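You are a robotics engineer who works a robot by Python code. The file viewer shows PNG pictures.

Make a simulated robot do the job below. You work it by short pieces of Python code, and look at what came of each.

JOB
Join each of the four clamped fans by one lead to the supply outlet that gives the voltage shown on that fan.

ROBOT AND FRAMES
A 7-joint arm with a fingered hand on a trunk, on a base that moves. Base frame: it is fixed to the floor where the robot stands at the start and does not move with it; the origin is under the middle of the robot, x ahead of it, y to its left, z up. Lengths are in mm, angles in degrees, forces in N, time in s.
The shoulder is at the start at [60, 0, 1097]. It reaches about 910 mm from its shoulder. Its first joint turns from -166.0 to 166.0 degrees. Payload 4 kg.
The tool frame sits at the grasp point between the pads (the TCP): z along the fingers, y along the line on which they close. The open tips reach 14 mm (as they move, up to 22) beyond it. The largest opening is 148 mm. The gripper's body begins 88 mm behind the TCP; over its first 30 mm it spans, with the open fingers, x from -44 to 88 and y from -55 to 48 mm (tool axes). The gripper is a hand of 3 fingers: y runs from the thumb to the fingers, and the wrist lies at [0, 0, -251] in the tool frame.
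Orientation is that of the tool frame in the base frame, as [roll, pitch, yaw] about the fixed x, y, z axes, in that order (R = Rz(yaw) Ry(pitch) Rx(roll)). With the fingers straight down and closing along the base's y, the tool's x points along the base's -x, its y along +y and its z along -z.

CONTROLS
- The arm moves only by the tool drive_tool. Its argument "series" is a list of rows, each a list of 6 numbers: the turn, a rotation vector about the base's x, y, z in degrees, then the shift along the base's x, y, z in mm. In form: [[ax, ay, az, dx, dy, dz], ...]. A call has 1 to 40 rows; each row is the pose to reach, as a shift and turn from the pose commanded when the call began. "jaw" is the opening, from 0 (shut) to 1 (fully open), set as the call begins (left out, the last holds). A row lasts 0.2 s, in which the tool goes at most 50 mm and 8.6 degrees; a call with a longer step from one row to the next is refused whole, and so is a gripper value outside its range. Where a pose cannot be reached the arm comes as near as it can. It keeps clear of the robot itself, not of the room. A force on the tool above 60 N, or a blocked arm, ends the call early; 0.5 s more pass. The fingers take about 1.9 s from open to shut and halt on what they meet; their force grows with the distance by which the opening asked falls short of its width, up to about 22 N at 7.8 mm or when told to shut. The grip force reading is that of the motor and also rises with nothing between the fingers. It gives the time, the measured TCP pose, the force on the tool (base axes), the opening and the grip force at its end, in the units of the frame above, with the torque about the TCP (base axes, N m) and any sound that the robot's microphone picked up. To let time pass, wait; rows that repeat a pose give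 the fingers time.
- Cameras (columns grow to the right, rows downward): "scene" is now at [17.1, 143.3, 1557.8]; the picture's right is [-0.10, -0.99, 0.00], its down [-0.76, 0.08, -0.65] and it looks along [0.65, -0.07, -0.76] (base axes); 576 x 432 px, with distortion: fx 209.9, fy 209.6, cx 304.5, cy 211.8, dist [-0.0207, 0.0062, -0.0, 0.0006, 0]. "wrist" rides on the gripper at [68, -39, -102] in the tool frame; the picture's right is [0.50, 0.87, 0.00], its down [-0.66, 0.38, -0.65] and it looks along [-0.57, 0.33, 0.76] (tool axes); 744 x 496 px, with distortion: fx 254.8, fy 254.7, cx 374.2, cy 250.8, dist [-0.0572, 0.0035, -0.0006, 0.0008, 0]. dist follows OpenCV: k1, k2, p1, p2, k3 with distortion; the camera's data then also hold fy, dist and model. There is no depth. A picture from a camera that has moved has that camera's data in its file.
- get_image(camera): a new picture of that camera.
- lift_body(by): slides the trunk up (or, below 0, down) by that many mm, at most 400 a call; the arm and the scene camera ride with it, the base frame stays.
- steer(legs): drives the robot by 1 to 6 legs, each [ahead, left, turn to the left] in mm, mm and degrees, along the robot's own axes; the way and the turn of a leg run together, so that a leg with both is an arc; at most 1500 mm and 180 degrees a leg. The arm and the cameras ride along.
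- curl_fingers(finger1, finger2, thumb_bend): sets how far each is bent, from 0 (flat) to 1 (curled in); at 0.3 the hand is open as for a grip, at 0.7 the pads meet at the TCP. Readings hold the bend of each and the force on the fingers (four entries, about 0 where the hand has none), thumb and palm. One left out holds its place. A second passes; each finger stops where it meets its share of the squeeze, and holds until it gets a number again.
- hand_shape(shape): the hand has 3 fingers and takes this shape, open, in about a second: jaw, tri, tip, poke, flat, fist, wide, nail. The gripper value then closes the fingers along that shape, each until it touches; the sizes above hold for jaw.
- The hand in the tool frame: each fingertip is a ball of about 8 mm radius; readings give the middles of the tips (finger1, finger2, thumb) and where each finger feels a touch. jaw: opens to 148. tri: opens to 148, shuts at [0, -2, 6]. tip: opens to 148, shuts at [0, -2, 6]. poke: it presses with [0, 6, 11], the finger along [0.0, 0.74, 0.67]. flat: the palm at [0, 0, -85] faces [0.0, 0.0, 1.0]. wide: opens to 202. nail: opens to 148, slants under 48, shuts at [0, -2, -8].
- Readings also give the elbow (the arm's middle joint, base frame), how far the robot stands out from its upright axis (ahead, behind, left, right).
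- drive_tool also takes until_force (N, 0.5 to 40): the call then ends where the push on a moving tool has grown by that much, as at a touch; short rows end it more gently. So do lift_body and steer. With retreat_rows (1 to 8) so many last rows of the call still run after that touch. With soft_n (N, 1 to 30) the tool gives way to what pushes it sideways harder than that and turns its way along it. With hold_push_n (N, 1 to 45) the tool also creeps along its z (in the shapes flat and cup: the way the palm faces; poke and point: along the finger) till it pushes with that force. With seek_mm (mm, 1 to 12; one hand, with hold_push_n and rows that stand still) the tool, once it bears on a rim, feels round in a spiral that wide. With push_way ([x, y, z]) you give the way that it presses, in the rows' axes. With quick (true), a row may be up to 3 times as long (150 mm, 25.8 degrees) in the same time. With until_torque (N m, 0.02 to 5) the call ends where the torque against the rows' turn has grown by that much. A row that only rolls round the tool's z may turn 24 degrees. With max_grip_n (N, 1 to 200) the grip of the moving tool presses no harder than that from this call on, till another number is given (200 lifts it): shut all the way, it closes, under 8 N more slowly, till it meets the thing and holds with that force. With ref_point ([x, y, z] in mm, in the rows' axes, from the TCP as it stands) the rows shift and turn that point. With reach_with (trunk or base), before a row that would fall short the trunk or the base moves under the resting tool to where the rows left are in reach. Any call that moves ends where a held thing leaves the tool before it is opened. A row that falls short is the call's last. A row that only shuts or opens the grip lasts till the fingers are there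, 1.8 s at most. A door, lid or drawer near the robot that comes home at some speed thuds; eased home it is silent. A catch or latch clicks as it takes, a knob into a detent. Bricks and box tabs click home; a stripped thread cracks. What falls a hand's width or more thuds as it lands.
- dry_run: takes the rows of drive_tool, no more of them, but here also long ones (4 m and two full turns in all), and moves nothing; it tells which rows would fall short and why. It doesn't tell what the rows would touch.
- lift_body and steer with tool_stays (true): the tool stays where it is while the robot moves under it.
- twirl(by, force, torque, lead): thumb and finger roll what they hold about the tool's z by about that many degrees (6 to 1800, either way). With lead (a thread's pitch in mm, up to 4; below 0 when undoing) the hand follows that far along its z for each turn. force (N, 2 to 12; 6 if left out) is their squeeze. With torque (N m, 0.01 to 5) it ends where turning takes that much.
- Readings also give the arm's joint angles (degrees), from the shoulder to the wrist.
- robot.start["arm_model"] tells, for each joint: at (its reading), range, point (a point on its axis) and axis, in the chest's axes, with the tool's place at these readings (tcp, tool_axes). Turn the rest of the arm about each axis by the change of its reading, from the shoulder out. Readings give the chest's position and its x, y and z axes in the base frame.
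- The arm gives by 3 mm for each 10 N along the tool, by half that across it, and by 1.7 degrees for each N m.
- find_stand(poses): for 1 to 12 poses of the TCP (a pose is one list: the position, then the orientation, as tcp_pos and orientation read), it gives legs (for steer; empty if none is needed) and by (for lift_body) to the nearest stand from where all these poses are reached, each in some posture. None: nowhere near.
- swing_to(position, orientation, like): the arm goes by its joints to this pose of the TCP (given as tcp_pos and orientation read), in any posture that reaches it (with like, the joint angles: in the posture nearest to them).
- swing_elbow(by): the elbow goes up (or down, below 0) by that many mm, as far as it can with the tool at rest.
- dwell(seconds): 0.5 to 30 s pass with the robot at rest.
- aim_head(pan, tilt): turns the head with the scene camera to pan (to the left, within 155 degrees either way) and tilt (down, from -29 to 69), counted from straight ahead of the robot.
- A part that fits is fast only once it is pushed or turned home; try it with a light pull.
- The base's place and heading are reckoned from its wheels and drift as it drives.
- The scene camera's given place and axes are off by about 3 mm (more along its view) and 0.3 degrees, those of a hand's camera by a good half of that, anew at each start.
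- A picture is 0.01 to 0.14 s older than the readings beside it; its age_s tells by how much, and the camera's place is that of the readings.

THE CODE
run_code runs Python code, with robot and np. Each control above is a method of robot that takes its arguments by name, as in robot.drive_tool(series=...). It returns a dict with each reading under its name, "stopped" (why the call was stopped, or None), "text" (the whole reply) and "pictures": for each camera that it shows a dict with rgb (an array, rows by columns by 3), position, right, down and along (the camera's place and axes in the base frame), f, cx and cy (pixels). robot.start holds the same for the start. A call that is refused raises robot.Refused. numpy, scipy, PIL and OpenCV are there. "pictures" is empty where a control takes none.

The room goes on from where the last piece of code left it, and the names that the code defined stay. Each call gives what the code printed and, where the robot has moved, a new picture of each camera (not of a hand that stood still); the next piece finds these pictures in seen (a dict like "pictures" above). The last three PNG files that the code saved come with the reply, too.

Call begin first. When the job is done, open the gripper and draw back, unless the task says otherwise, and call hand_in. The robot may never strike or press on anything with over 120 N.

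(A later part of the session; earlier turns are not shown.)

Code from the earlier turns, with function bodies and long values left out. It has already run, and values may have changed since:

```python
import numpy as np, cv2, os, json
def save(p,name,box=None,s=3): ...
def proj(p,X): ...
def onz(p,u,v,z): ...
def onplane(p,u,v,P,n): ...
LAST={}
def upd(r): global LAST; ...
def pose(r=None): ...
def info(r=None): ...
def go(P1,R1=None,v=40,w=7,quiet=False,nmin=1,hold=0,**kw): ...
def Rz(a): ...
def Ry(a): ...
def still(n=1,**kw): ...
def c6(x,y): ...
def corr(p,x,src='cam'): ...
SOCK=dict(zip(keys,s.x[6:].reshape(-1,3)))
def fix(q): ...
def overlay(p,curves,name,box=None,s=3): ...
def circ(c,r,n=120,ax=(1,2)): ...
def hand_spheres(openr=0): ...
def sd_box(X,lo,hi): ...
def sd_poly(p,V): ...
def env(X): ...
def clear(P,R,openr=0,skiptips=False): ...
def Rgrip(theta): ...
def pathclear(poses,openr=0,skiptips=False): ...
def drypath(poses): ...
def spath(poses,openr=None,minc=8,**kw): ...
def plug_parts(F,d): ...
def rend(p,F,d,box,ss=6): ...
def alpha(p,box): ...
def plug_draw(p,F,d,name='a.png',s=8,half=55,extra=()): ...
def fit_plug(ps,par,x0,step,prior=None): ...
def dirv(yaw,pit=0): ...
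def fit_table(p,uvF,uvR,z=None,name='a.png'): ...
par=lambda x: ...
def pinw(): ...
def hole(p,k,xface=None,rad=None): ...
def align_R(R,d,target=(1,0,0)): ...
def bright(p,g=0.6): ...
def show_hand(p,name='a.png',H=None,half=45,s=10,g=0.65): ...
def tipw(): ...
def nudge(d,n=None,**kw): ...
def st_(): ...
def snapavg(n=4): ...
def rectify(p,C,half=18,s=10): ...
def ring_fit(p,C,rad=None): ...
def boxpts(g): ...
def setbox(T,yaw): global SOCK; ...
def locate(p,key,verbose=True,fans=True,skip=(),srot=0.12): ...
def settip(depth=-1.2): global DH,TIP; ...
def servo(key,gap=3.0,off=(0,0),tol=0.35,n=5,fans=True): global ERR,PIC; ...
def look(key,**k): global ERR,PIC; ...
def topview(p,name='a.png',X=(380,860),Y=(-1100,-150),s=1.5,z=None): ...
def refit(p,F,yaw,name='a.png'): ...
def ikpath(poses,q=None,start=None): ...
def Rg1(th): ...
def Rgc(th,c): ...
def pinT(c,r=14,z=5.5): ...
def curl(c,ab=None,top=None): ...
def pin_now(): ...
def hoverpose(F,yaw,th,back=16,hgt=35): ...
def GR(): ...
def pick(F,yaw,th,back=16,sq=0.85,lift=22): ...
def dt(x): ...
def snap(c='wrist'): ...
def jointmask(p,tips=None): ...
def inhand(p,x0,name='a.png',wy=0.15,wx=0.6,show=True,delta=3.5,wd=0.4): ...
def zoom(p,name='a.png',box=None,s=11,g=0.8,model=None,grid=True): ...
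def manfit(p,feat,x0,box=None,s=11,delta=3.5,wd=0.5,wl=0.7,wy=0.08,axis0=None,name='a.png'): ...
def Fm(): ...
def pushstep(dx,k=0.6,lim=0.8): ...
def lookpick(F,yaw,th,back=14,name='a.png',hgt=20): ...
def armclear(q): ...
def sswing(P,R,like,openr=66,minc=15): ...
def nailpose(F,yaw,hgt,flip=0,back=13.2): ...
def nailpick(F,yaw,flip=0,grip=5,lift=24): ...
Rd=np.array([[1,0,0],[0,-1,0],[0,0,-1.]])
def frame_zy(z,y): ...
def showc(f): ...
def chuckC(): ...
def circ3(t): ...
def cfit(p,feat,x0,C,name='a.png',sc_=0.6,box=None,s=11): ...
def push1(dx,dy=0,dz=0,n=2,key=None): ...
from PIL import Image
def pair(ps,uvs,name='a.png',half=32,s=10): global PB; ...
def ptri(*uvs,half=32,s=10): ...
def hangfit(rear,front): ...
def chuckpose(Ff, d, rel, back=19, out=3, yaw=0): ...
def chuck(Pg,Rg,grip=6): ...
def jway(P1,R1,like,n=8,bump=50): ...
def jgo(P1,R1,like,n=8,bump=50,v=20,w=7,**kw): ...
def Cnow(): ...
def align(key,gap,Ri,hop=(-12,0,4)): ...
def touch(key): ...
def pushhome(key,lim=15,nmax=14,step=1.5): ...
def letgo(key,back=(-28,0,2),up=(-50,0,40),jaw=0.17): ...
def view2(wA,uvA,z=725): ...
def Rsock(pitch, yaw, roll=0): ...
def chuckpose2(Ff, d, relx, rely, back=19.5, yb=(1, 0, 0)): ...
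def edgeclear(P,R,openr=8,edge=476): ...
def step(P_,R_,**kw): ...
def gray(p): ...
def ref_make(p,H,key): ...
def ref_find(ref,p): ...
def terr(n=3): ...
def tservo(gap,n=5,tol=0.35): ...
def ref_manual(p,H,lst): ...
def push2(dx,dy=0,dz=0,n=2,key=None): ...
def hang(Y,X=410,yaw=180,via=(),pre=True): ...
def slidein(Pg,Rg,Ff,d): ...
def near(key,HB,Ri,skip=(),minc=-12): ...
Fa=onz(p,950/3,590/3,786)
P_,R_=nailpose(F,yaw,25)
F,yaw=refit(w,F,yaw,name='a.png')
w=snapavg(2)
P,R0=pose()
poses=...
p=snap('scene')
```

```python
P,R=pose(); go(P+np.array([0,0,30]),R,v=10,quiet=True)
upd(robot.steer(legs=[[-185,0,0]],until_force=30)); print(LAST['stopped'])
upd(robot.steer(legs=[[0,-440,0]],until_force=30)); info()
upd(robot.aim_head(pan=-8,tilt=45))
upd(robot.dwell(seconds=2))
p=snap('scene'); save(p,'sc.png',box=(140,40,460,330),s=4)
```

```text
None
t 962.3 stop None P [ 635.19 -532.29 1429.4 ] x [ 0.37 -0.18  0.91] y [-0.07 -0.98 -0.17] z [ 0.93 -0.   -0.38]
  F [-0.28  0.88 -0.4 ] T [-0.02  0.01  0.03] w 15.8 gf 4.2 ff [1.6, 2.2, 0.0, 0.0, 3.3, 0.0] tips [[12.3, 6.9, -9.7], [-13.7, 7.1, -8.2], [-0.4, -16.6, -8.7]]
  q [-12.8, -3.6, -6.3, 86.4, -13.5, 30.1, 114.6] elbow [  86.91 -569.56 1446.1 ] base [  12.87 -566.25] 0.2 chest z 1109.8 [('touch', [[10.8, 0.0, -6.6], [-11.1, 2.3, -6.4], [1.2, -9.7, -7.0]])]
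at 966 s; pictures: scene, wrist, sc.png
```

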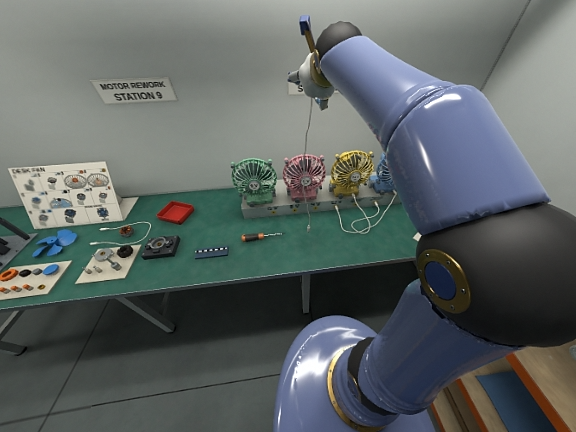

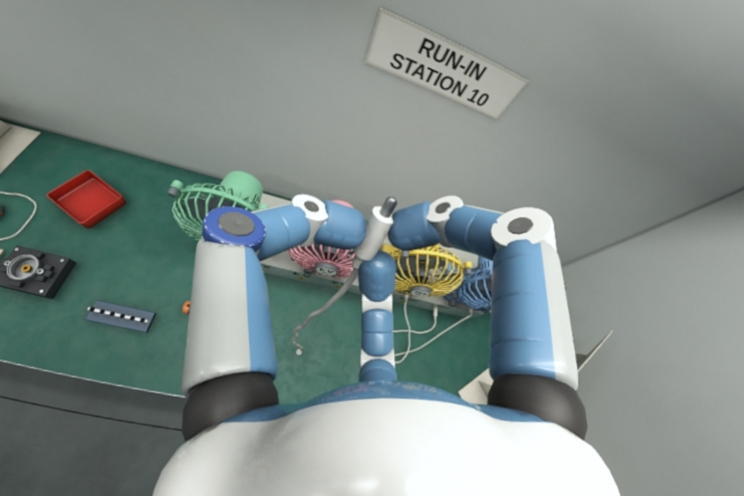

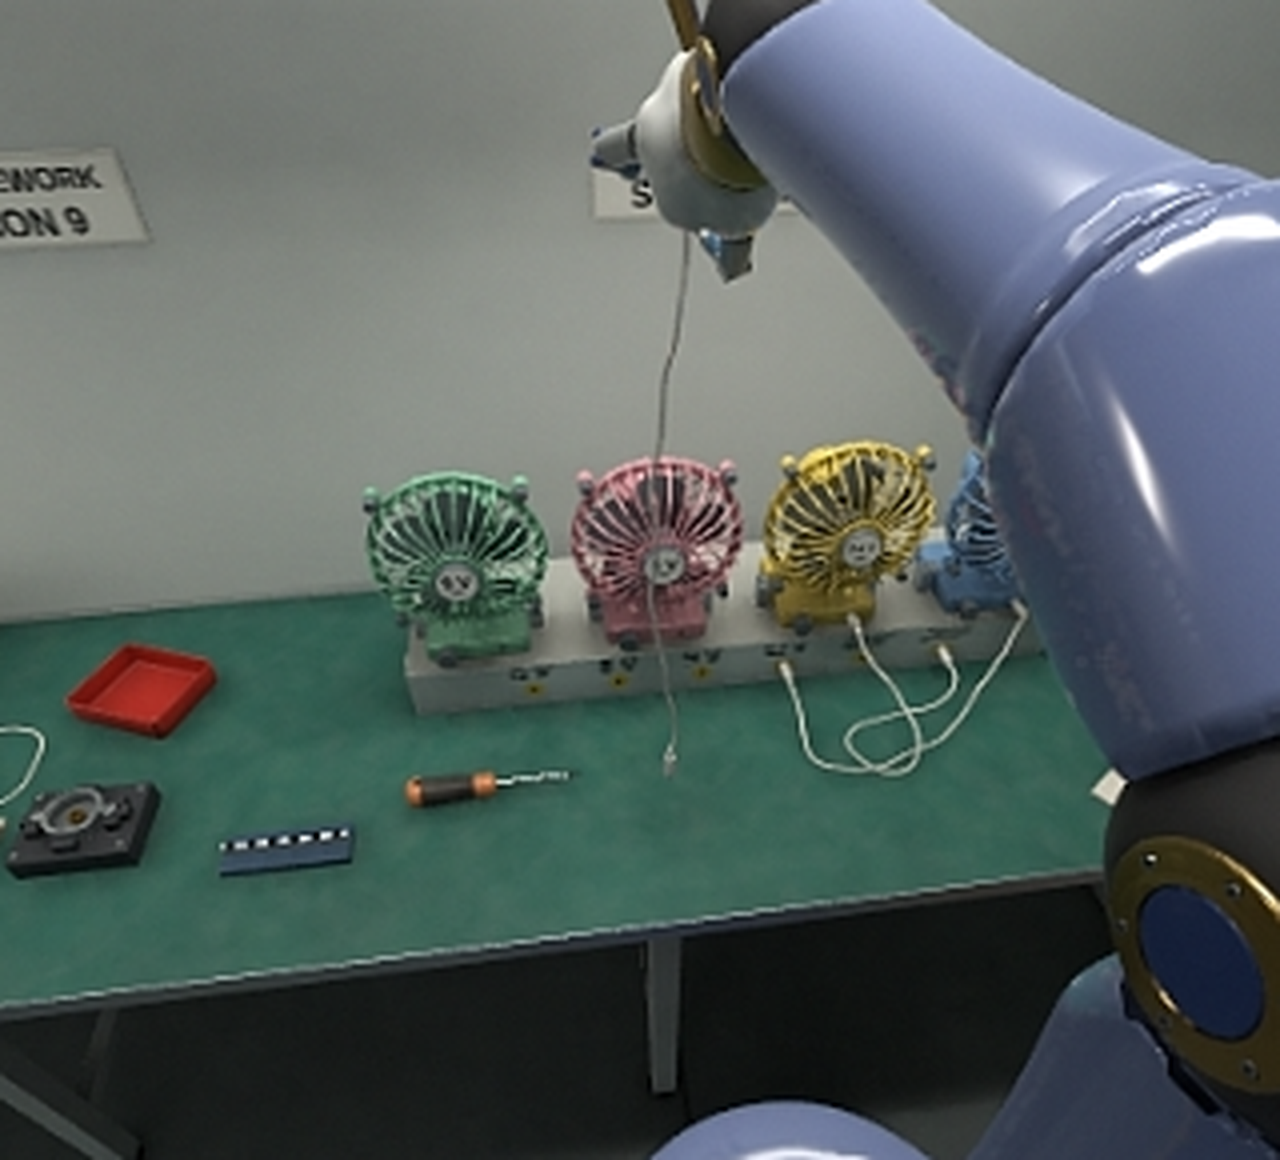

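```python
print('edge',onz(p,140+300/4,40+970/4,780),onz(p,140+900/4,40+894/4,780))
for k,(u,v) in {'5':(534,689),'6':(618,680),'9':(701,673)}.items(): print(k,onz(p,140+u/4-0.5,40+v/4-0.5,809.5),SOCK[k])
poses=[(np.array([600,-500,1400.]),Rz(-10)@Ry(-68)@Rd),
(np.array([605,-500,1335.]),Rz(-10)@Ry(-65)@Rd),
(np.array([675,-500,1265.]),Rz(-5)@Ry(-60)@Rd),
(np.array([725,-535,1195.]),Ry(-52)@Rz(15)@Rd),
(np.array([715,-610,1115.]),Ry(-38)@Rz(50)@Rd),
(np.array([645,-645,1025.]),Ry(-20)@Rz(100)@Rd),
(np.array([555,-645,925.]),Ry(-5)@Rz(150)@Rd),
(np.array([475,-640,845.]),Rz(178)@Rd)]
r=spath(poses[:1],v=8,w=3,quiet=True); upd(robot.dwell(seconds=2))
r=spath(poses[1:5],v=14,w=6,quiet=True)
r=spath(poses[5:],v=14,w=6)
p=snap('scene'); save(p,'sc.png',box=(220,130,420,310),s=5)
```

```text
edge [ 469.84 -123.12  780.  ] [ 474.69 -751.44  780.  ]
5 [ 815.17 -369.06  809.5 ] [ 816.95 -372.28  809.49]
6 [ 817.4  -478.46  809.5 ] [ 816.5  -482.38  809.49]
9 [ 816.1 -588.2  809.5] [ 816.05 -592.48  809.49]
clear {}
clear {}
clear {'bench': 51.5}
t 983.6 stop None P [ 474.52 -638.03  843.1 ] x [-1.    0.04 -0.01] y [0.04 1.   0.  ] z [ 0.01  0.   -1.  ]
  F [ 0.15 -0.93 -0.3 ] T [-0.02  0.01  0.  ] w 15.4 gf 5.5 ff [2.5, 3.4, 0.1, 0.0, 5.1, 0.0] tips [[12.4, 5.5, -9.2], [-12.3, 7.1, -9.2], [-0.5, -15.0, -9.2]]
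  q [50.4, 47.9, 49.8, 117.2, -56.3, 42.5, -51.6] elbow [ 264.61 -753.21 1318.5 ] base [  12.78 -566.21] 0.2 chest z 1109.4 [('touch', [[11.4, 0.7, -6.3], [-9.5, 0.2, -8.1], [0.8, -9.8, -6.8]])]
at 984 s; pictures: scene, wrist, sc.png
```

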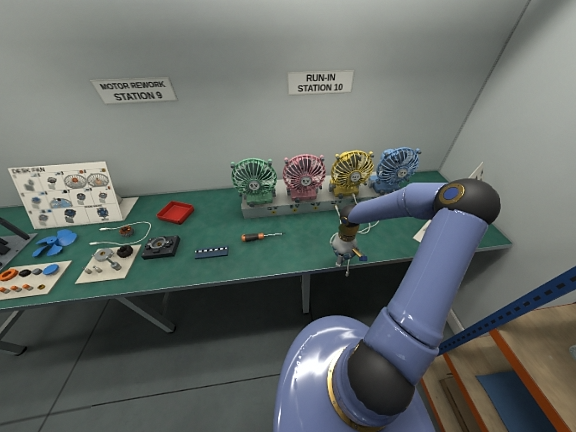

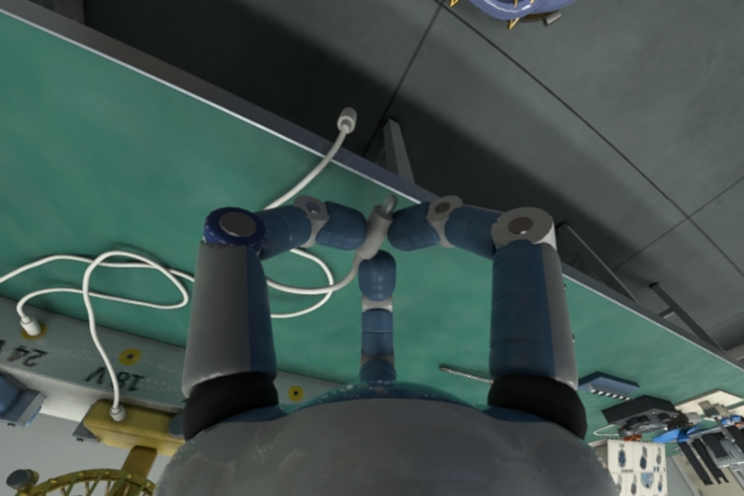

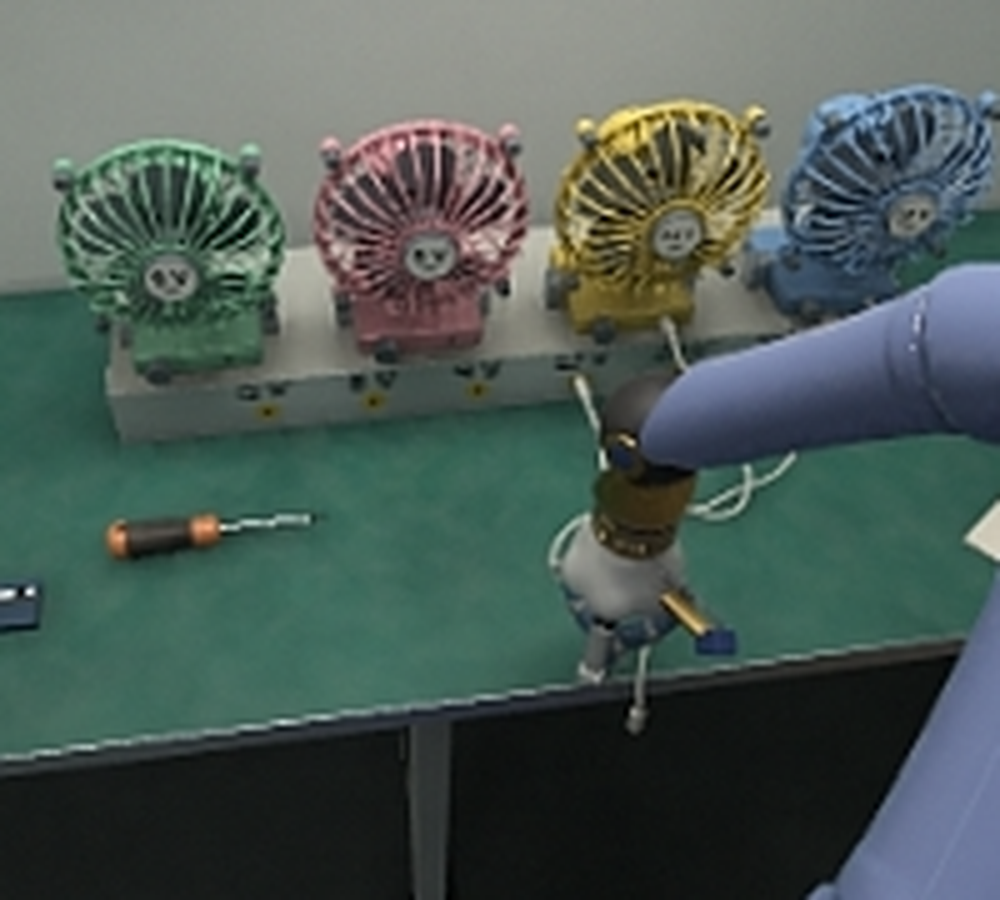

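```python
r=spath([(np.array([530,-560,865.]),Rz(130)@Rd),(np.array([560,-490,850.]),Rz(100)@Rd)],v=8,w=4)
p=snap('scene'); save(p,'sc.png',box=(220,130,420,310),s=5)
w=snap('wrist'); save(w,'w.png',s=2)
```

```text
clear {'bench': 51.6}
t 989.0 stop None P [ 559.36 -491.14  850.4 ] x [-0.18  0.98  0.  ] y [0.98 0.18 0.  ] z [ 0.  0. -1.]
  F [-0.17 -0.14 -0.2 ] T [-0.03  0.02  0.02] w 14.1 gf 5.6 ff [2.2, 3.4, 0.0, 0.1, 4.8, 0.0] tips [[11.7, 6.5, -8.0], [-12.3, 7.1, -9.2], [-0.5, -15.0, -9.2]]
  q [16.5, 49.6, 35.3, 97.0, -37.9, 45.9, 26.6] elbow [ 339.93 -625.3  1304.2 ] base [  12.82 -566.12] 0.2 chest z 1109.9 [('touch', [[11.8, 0.3, -6.1], [-10.2, 1.0, -7.1], [1.3, -10.4, -6.5]])]
at 990 s; pictures: scene, wrist, sc.png, w.png
```

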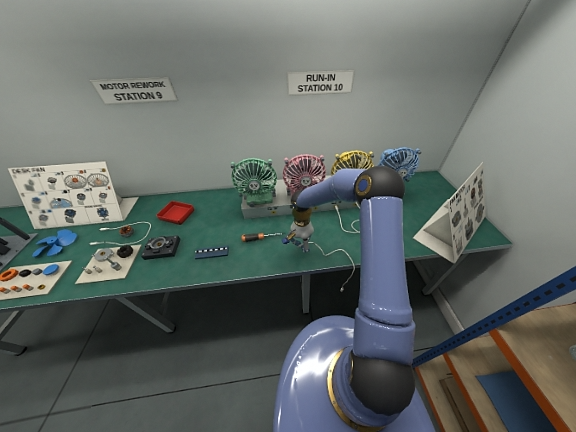

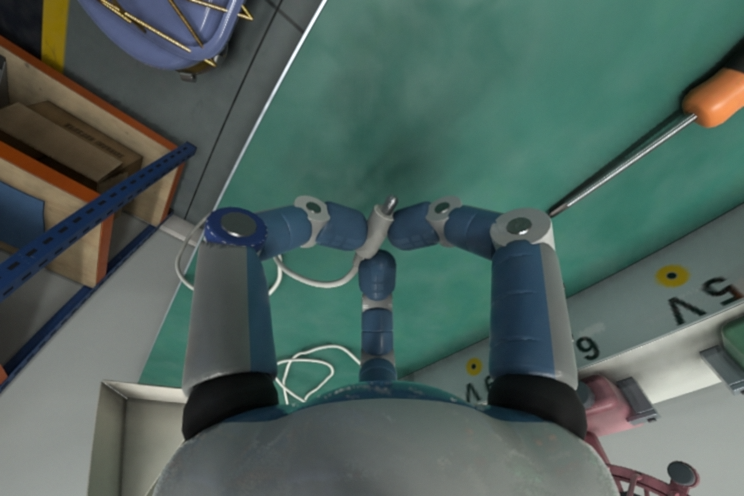

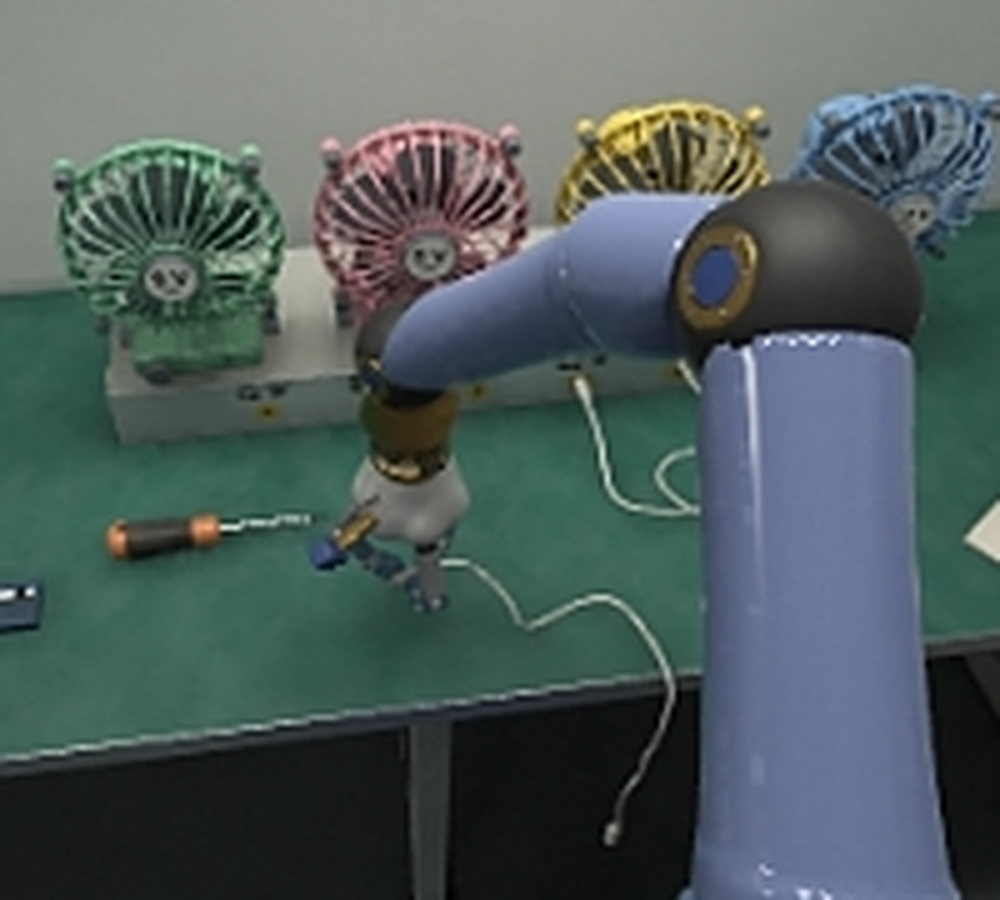

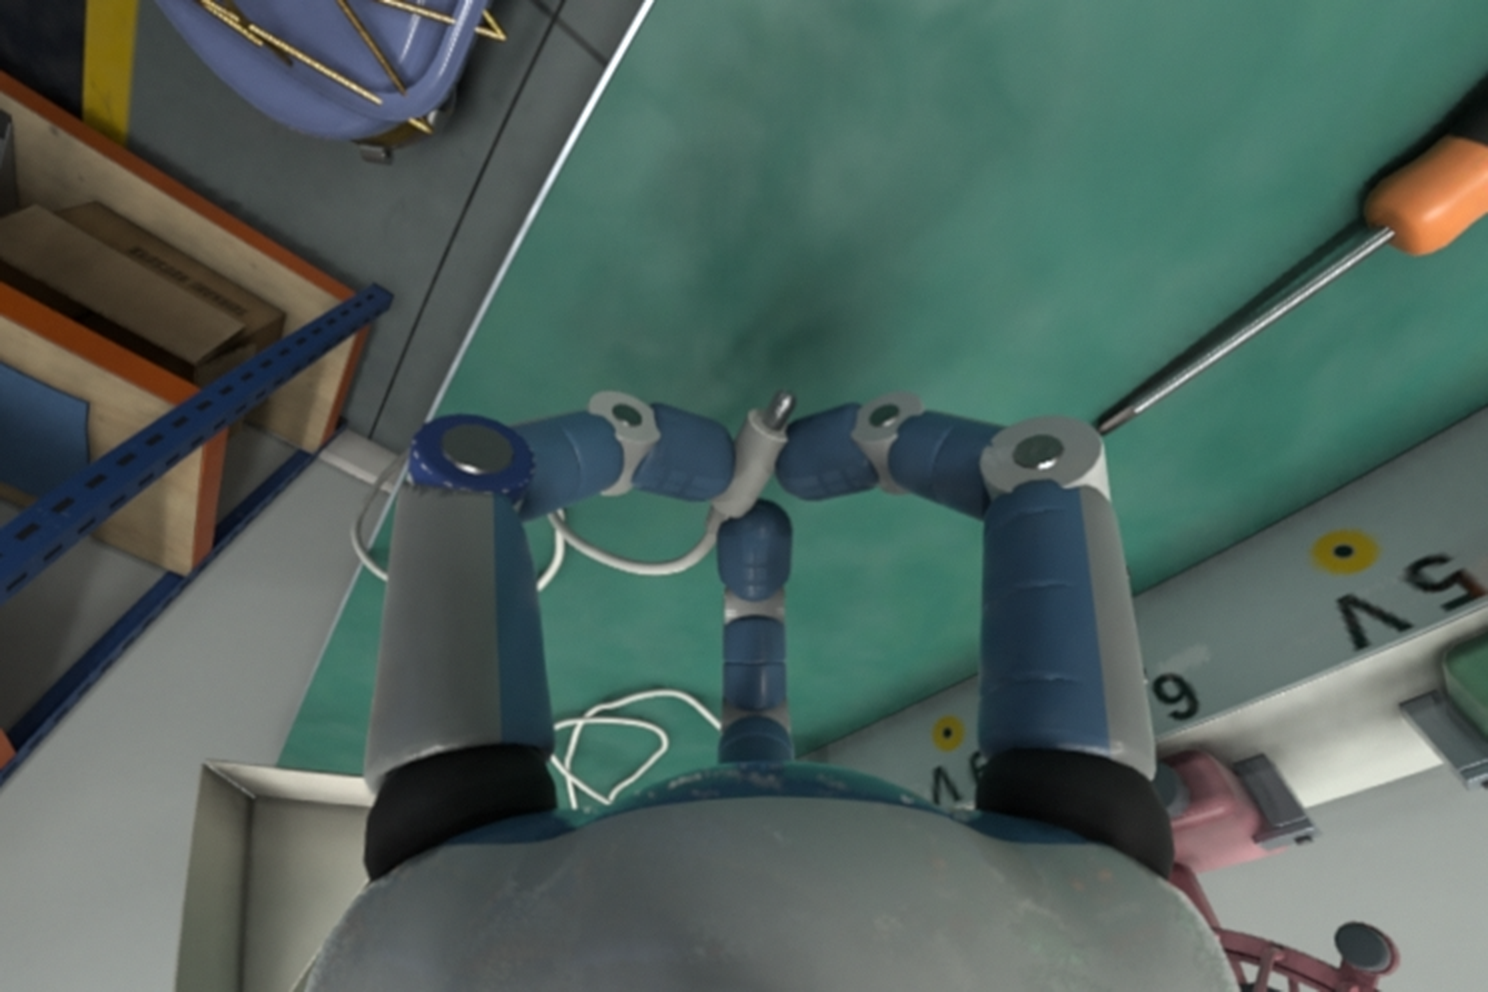

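```python
r=spath([(np.array([640,-485,830.]),Rz(70)@Rd),(np.array([695,-490,812.]),Rz(50)@Rd)],v=8,w=4,minc=5)
upd(robot.dwell(seconds=1))
p=snap('scene'); save(p,'sc.png',box=(220,130,420,310),s=5)
```

```text
clear {'bench': 18.5, 'guard': 33.6}
t 996.8 stop None P [ 695.71 -490.59  810.8 ] x [ 0.64  0.76 -0.  ] y [ 0.76 -0.64  0.  ] z [ 0. -0. -1.]
  F [-0.08 -0.95  0.2 ] T [ 0.01 -0.    0.  ] w 14.6 gf 5.8 ff [2.9, 3.6, 0.0, 0.0, 5.7, 0.0] tips [[12.1, 7.2, -8.9], [-12.0, 6.7, -9.0], [-0.5, -15.0, -9.2]]
  q [2.6, 71.6, 23.1, 50.0, -25.1, 62.2, 57.9] elbow [ 403.39 -567.25 1181.5 ] base [  12.78 -566.21] 0.2 chest z 1109.9 [('touch', [[11.0, 0.5, -4.5], [-11.2, 1.0, -6.8], [1.3, -10.7, -7.2]])]
at 998 s; pictures: scene, wrist, sc.png
```

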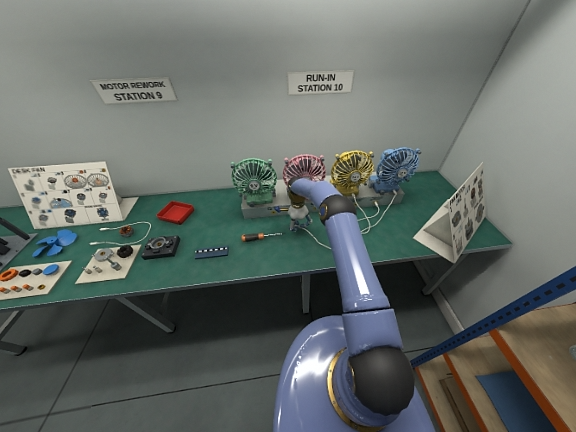

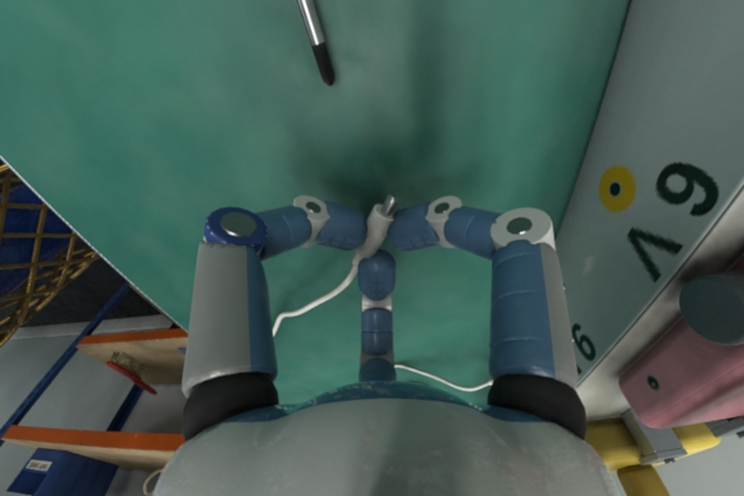

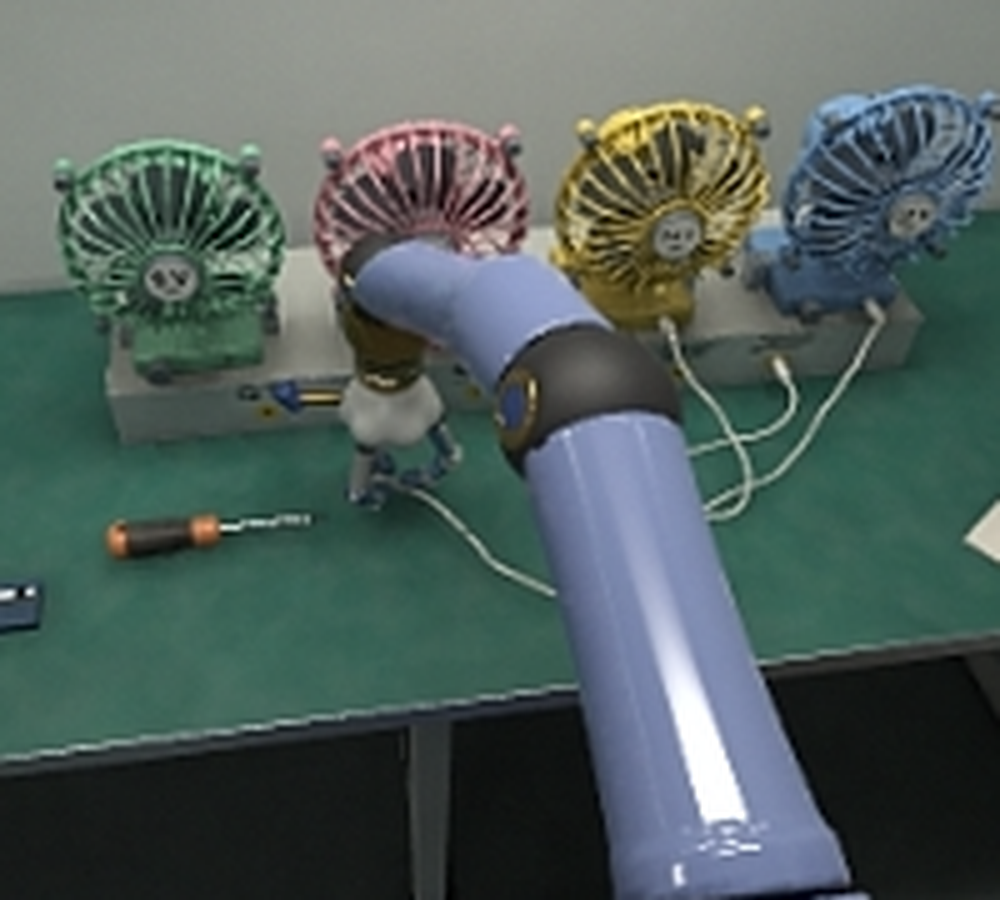

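```python
P,R=pose()
r=go([690,-495,781],R,v=5,until_force=2.5)
still(5,jaw=0.17); upd(robot.dwell(seconds=1.5))
w=snapavg(1); save(w,'a.png',box=(200,130,560,400),s=3)
```

```text
t 999.6 stop None P [ 690.25 -494.46  781.5 ] x [ 0.64  0.77 -0.  ] y [ 0.77 -0.64  0.01] z [ 0. -0. -1.]
  F [ 0.36 -0.7   0.5 ] T [-0.01 -0.02  0.03] w 14.5 gf 6.3 ff [3.0, 3.6, 0.1, 0.0, 5.7, 0.1] tips [[12.1, 7.2, -8.9], [-12.0, 6.7, -9.0], [-0.5, -15.0, -9.2]]
  q [2.8, 73.6, 22.2, 51.4, -25.4, 58.7, 58.0] elbow [ 406.29 -570.66 1172.3 ] base [  12.78 -566.21] 0.2 chest z 1109.9 [('touch', [[11.0, 0.1, -5.7], [-10.5, 1.1, -6.8], [1.4, -9.9, -6.8]])]
at 1004 s; pictures: scene, wrist, a.png
```

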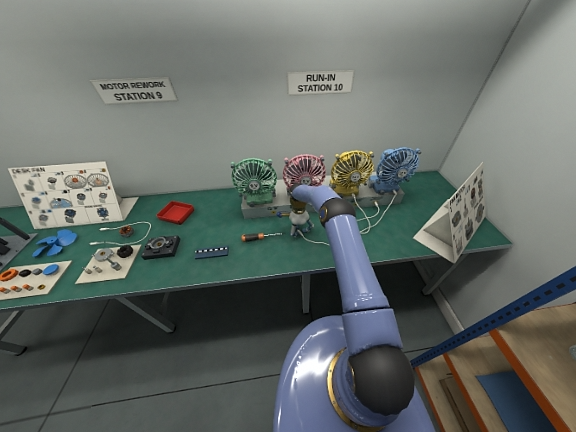

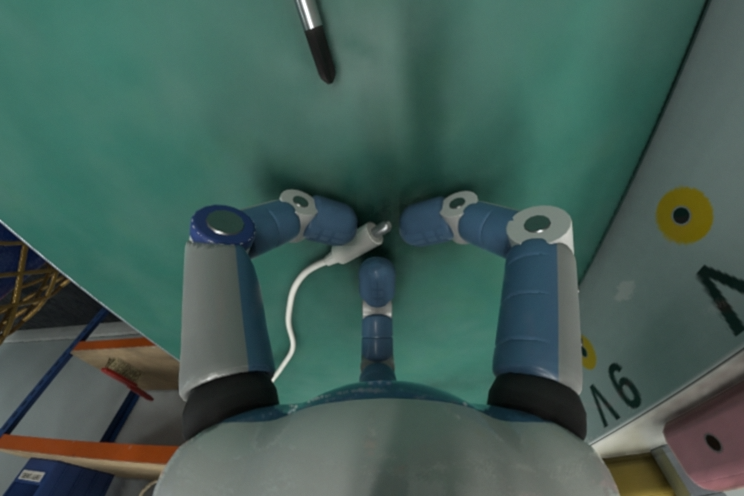

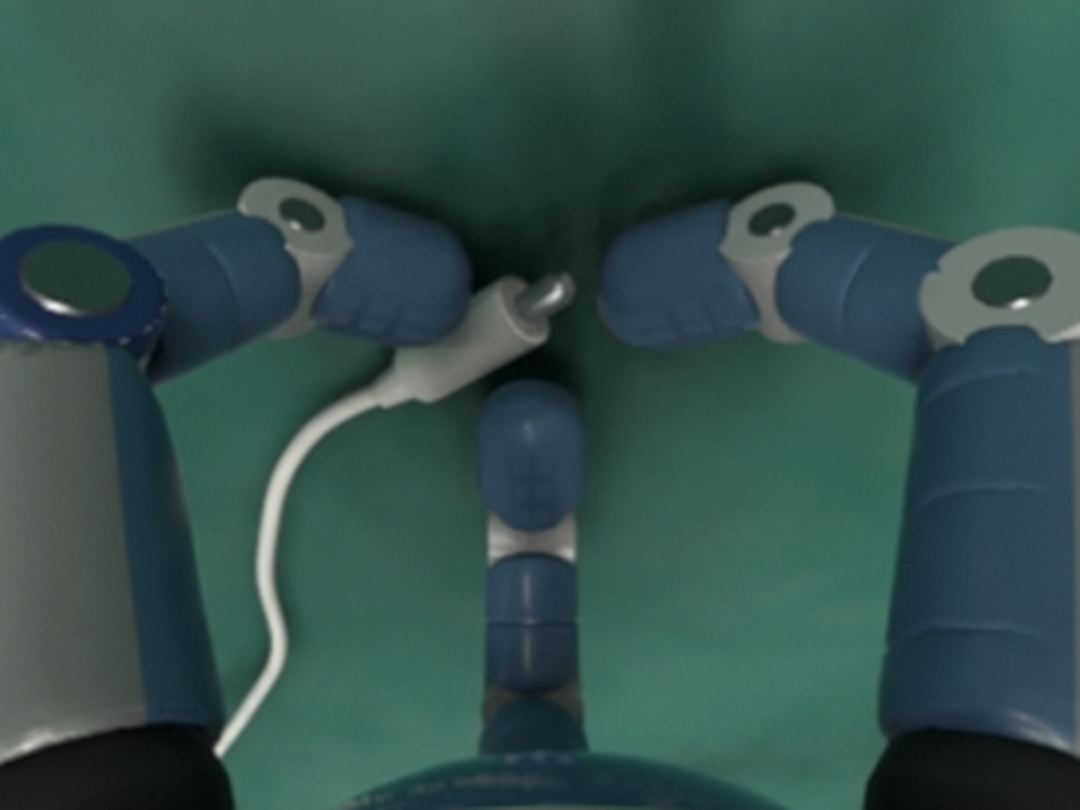

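```python
nudge([0,0,4],n=2)
ims=[]
for j in (0.3,0.45):
    still(5,jaw=j); upd(robot.dwell(seconds=1.0)); w=snap('wrist'); ims.append(np.array(Image.fromarray(w['rgb']).crop((200,130,560,400)).resize((720,540),Image.BICUBIC)))
Image.fromarray(np.hstack(ims)).save('a.png'); info()
```

```text
t 1010.8 stop None P [ 691.02 -493.92  792.2 ] x [0.64 0.77 0.  ] y [ 0.77 -0.64  0.01] z [ 0.01 -0.01 -1.  ]
  F [-0.33  0.25 14.5 ] T [-0.23 -0.04  0.  ] w 66.9 gf 0.0 ff [4.4, 8.5, 0.0, 0.0, 1.1, 0.1] tips [[37.7, 20.5, 3.1], [-38.4, 21.8, 3.7], [0.1, -42.4, 2.9]]
  q [2.8, 72.5, 22.2, 52.1, -25.4, 58.9, 58.3] elbow [ 403.74 -569.24 1179.7 ] base [  12.78 -566.21] 0.2 chest z 1110.0 [('touch', [[38.1, 19.6, 11.9], [-39.1, 20.5, 11.8], [0.1, -43.7, 11.0]])]
at 1011 s; pictures: scene, wrist, a.png
```

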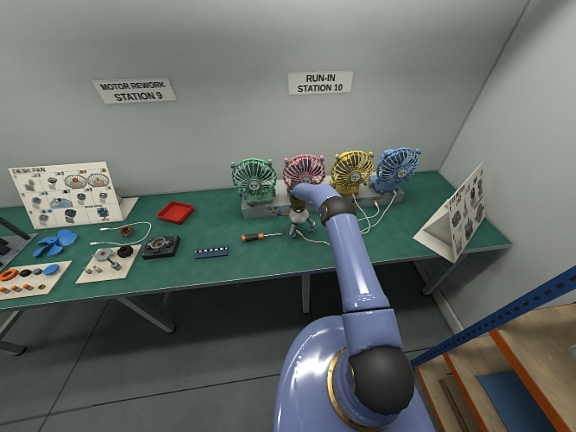

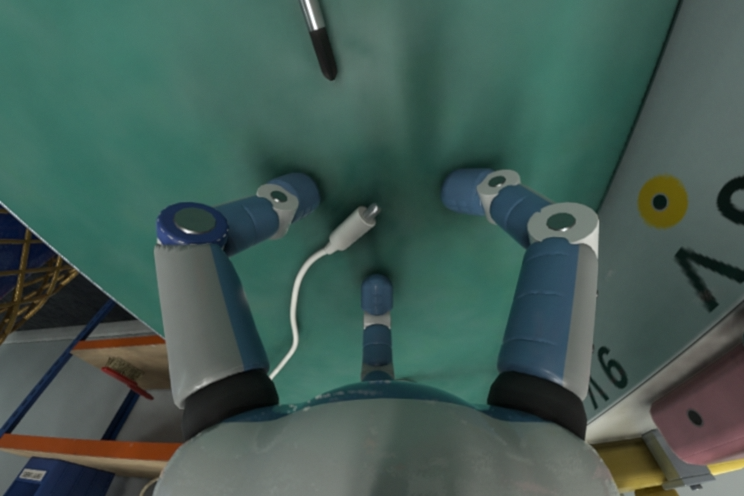

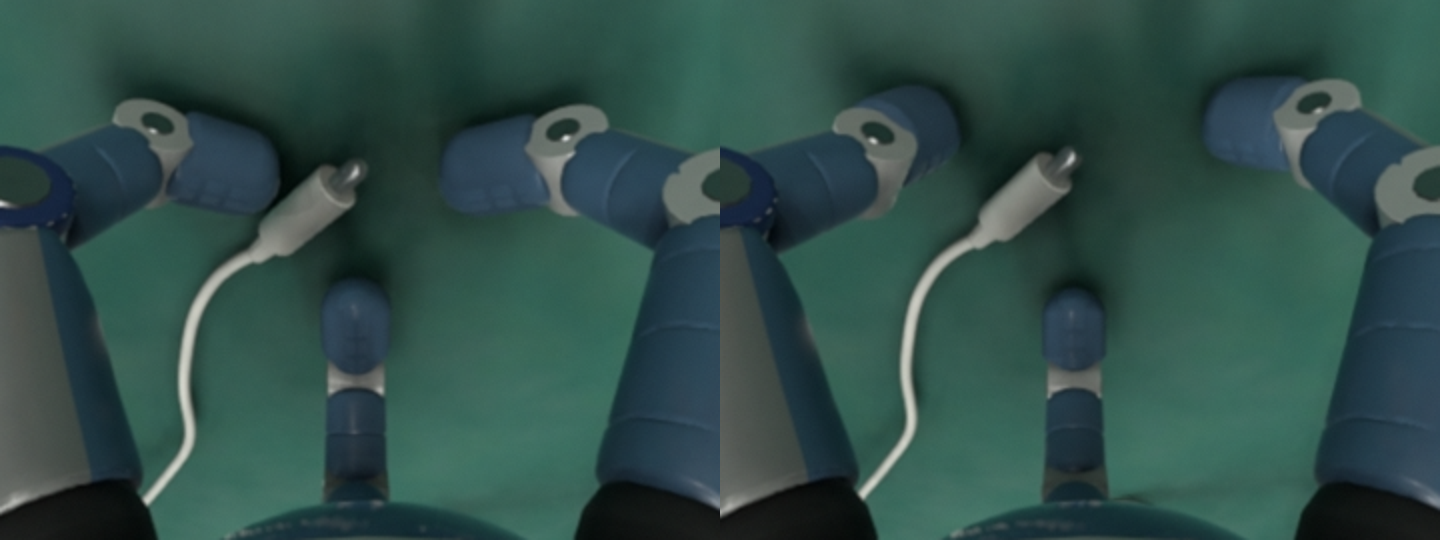

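```python
P,R=pose()
r=go(P+np.array([-10,0,70]),R,v=15,quiet=True)
if r['stopped']: r=go(P+np.array([-10,0,70]),R,v=15,quiet=True)
r=spath([(np.array([560,-600,870.]),Rz(110)@Rd),(np.array([410,-690,830.]),Rz(165)@Rd)],v=20,w=7,openr=40,quiet=True)
upd(robot.hand_shape(shape='tip')); upd(robot.dwell(seconds=1))
wA=snapavg(3); save(wA,'w.png',s=2); info()
```

```text
clear {'guard': 58.3, 'bench': 37.2}
t 1018.4 stop None P [ 409.47 -689.86  830.1 ] x [-0.97  0.26  0.  ] y [ 0.26  0.97 -0.01] z [-0.   -0.01 -1.  ]
  F [-0.49  0.64  0.3 ] T [-0.01  0.01  0.  ] w 147.8 gf 0.0 ff [0.0, 0.0, 0.0, 0.0, 0.1, 0.0] tips [[71.0, 41.0, 5.8], [-71.2, 41.1, 5.7], [0.1, -81.9, 6.3]]
  q [57.9, 42.5, 43.8, 127.3, -58.4, 33.5, -43.7] elbow [ 228.07 -764.69 1339.5 ] base [  12.78 -566.21] 0.2 chest z 1108.3 []
at 1018 s; pictures: scene, wrist, w.png
```

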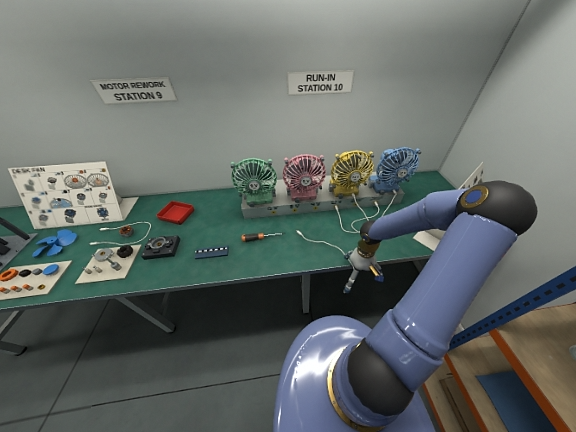

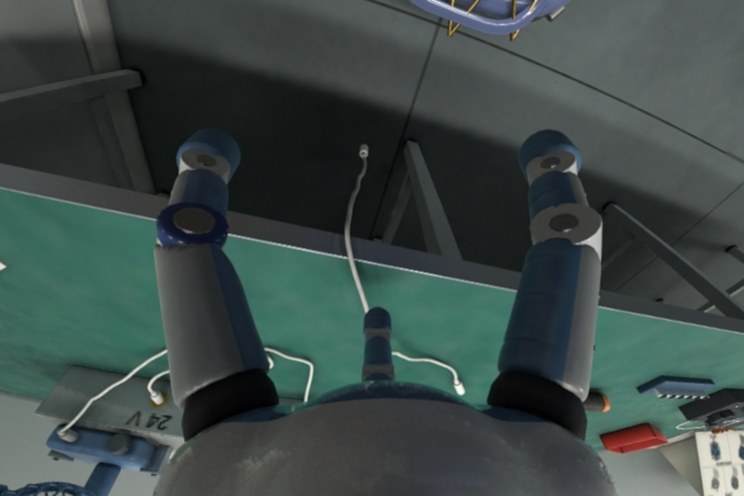

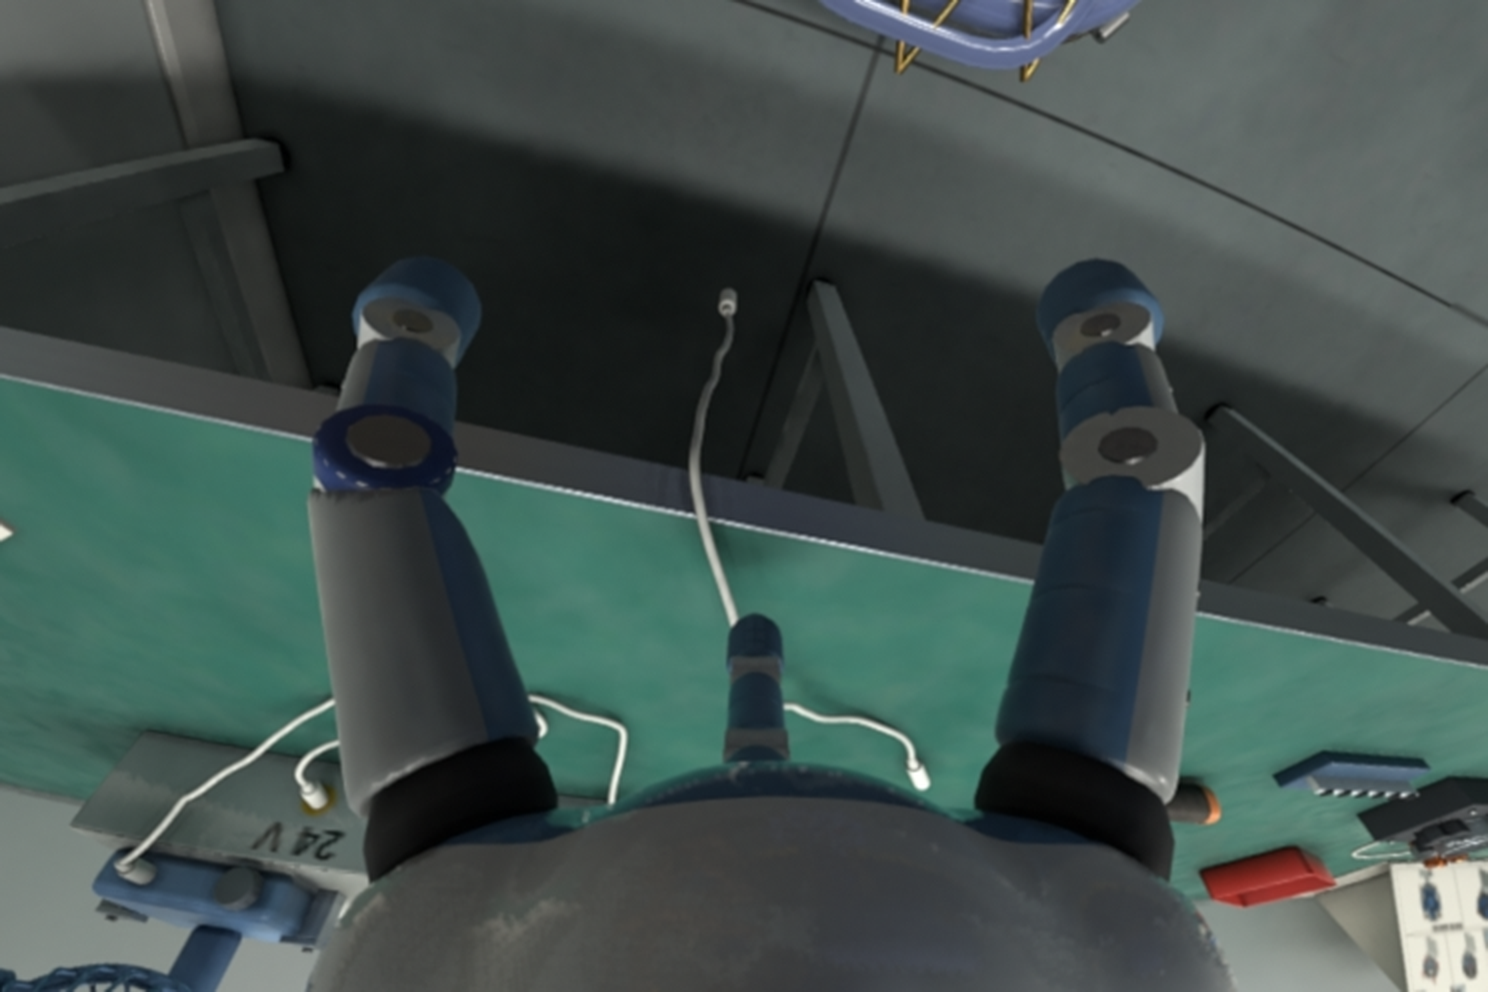

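```python
still(4,jaw=0.3,max_grip_n=200)
X=onplane(wA,363.5,152,np.array([455.,0,0]),np.array([1.,0,0])); print(X)
R15=Ry(-12)@Rz(90)@Rd
W=[(np.array([405,X[1],800.]),Rz(90)@Rd),(np.array([400,X[1],660.]),R15)]
ikpath(W); print(drypath(W),edgeclear(*W[1],openr=14))
step(*W[0],v=15,w=7); step(*W[1],v=12,w=3,until_force=6)
wB=snapavg(3); pair([wA,wB],[(363.5,152),proj(wB,X)])
```

```text
[ 455.   -695.23  584.62]
[ 405.   -695.23  800.  ] [ 41.  40.  22. 127. -44.  20.  19.] 0.0 elbow [ 266. -716. 1344.]
[ 400.   -695.23  660.  ] [ 16.  63.  -9. 126. -30. -24.  11.] 0.0 elbow [ 377. -659. 1227.]
every row is in reach (57.9, array([   0.,    0., -115.,   42.]))
[ 406.6 -697.   799.2] [ 42.  41.  23. 126. -46.  21.  20.] elbow [ 267. -719. 1342.] {} 
[ 397.4 -693.5  658.3] [  7.  66. -17. 126. -39. -29.  25.] elbow [ 387. -617. 1221.] {}
at 1030 s; pictures: scene, wrist, a.png
```

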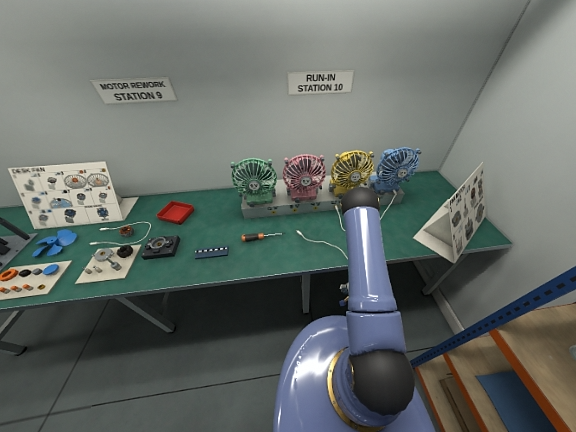

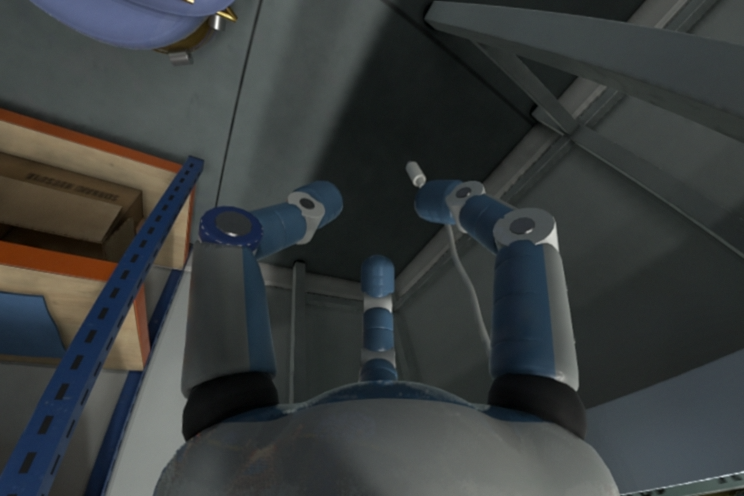

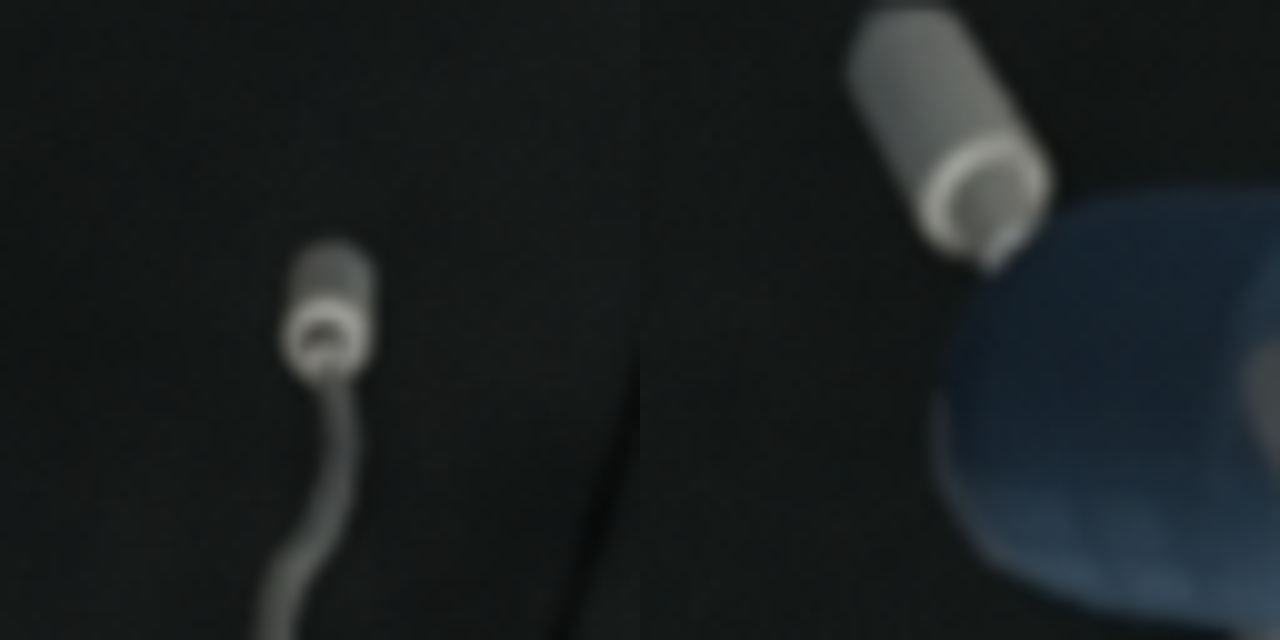

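```python
import inspect
Ff,d=hangfit([(326,341),(986,196)],[(333,280),(905,58)])
print(Ff,d)
```

```text
rear [ 467.21 -693.97  556.09] [0.09 0.09] [0.06 0.06] L 25.7478139566967 d [-0.02  0.   -1.  ] ang 1.0861249110282587
[ 466.72 -693.89  529.8 ] [-0.02  0.   -1.  ]
at 1030 s; pictures: none, as the robot has not moved
```

```python
for rx,ry in [(2,13),(2,20),(2,25),(2,30)]:
    Pg,Rg=chuckpose2(Ff,d,rx,ry); print(rx,ry,Pg.round(1),Rg.round(2).tolist(),edgeclear(Pg,Rg))
```

```text
2 13 [ 466.2 -693.8  554.7] [[0.0, 0.98, 0.21], [1.0, 0.0, -0.03], [-0.03, 0.21, -0.98]] (9.6, array([   0.,    0., -190.,   40.]))
2 20 [ 465.6 -693.8  554.6] [[0.01, 0.95, 0.32], [1.0, 0.01, -0.03], [-0.03, 0.32, -0.95]] (33.4, array([   0.,    0., -190.,   40.]))
2 25 [ 465.1 -693.8  554.4] [[0.01, 0.91, 0.41], [1.0, 0.01, -0.03], [-0.03, 0.41, -0.91]] (49.4, array([   0.,    0., -160.,   40.]))
2 30 [ 464.7 -693.8  554.3] [[0.01, 0.88, 0.48], [1.0, 0.01, -0.03], [-0.03, 0.48, -0.87]] (63.8, array([   0.,    0., -160.,   40.]))
at 1030 s; pictures: none, as the robot has not moved
```

```python
Pg,Rg=chuckpose2(Ff,d,2,28)
info()
Pa=Pg-25*np.array([1,0,0])
print(drypath([(Pg+np.array([-40,0,30]),Rg),(Pa,Rg),(Pg,Rg)]))
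ikpath([(Pg+np.array([-40,0,30]),Rg),(Pa,Rg),(Pg,Rg)])
w=snap(); save(w,'a.png',s=2)
sc=snap('scene'); save(sc,'b.png',s=2)
```

```text
t 1030.1 stop None P [ 397.37 -693.51  658.3 ] x [0. 1. 0.] y [ 0.98 -0.    0.21] z [ 0.21 -0.   -0.98]
  F [0.59 0.62 0.2 ] T [-0.01  0.   -0.05] w 43.5 gf 0.2 ff [0.1, 0.0, 0.1, 0.0, 0.0, 0.0] tips [[26.1, 14.9, 5.7], [-25.4, 15.0, 6.4], [-0.1, -30.1, 6.5]]
  q [7.2, 65.5, -16.9, 126.4, -39.2, -29.0, 25.2] elbow [ 387.47 -616.55 1220.8 ] base [  12.78 -566.21] 0.2 chest z 1108.3 []
every row is in reach
[ 424.86 -693.77  584.33] [  5.  84. -17. 118. -20. -52.  15.] 0.0 elbow [ 410. -605. 1107.]
[ 439.86 -693.77  554.33] [  5.  88. -16. 111. -19. -49.  15.] 0.0 elbow [ 409. -606. 1082.]
[ 464.86 -693.77  554.33] [  5.  88. -15. 108. -20. -45.  17.] 0.0 elbow [ 409. -605. 1088.]
at 1030 s; pictures: scene, wrist, a.png, b.png
```

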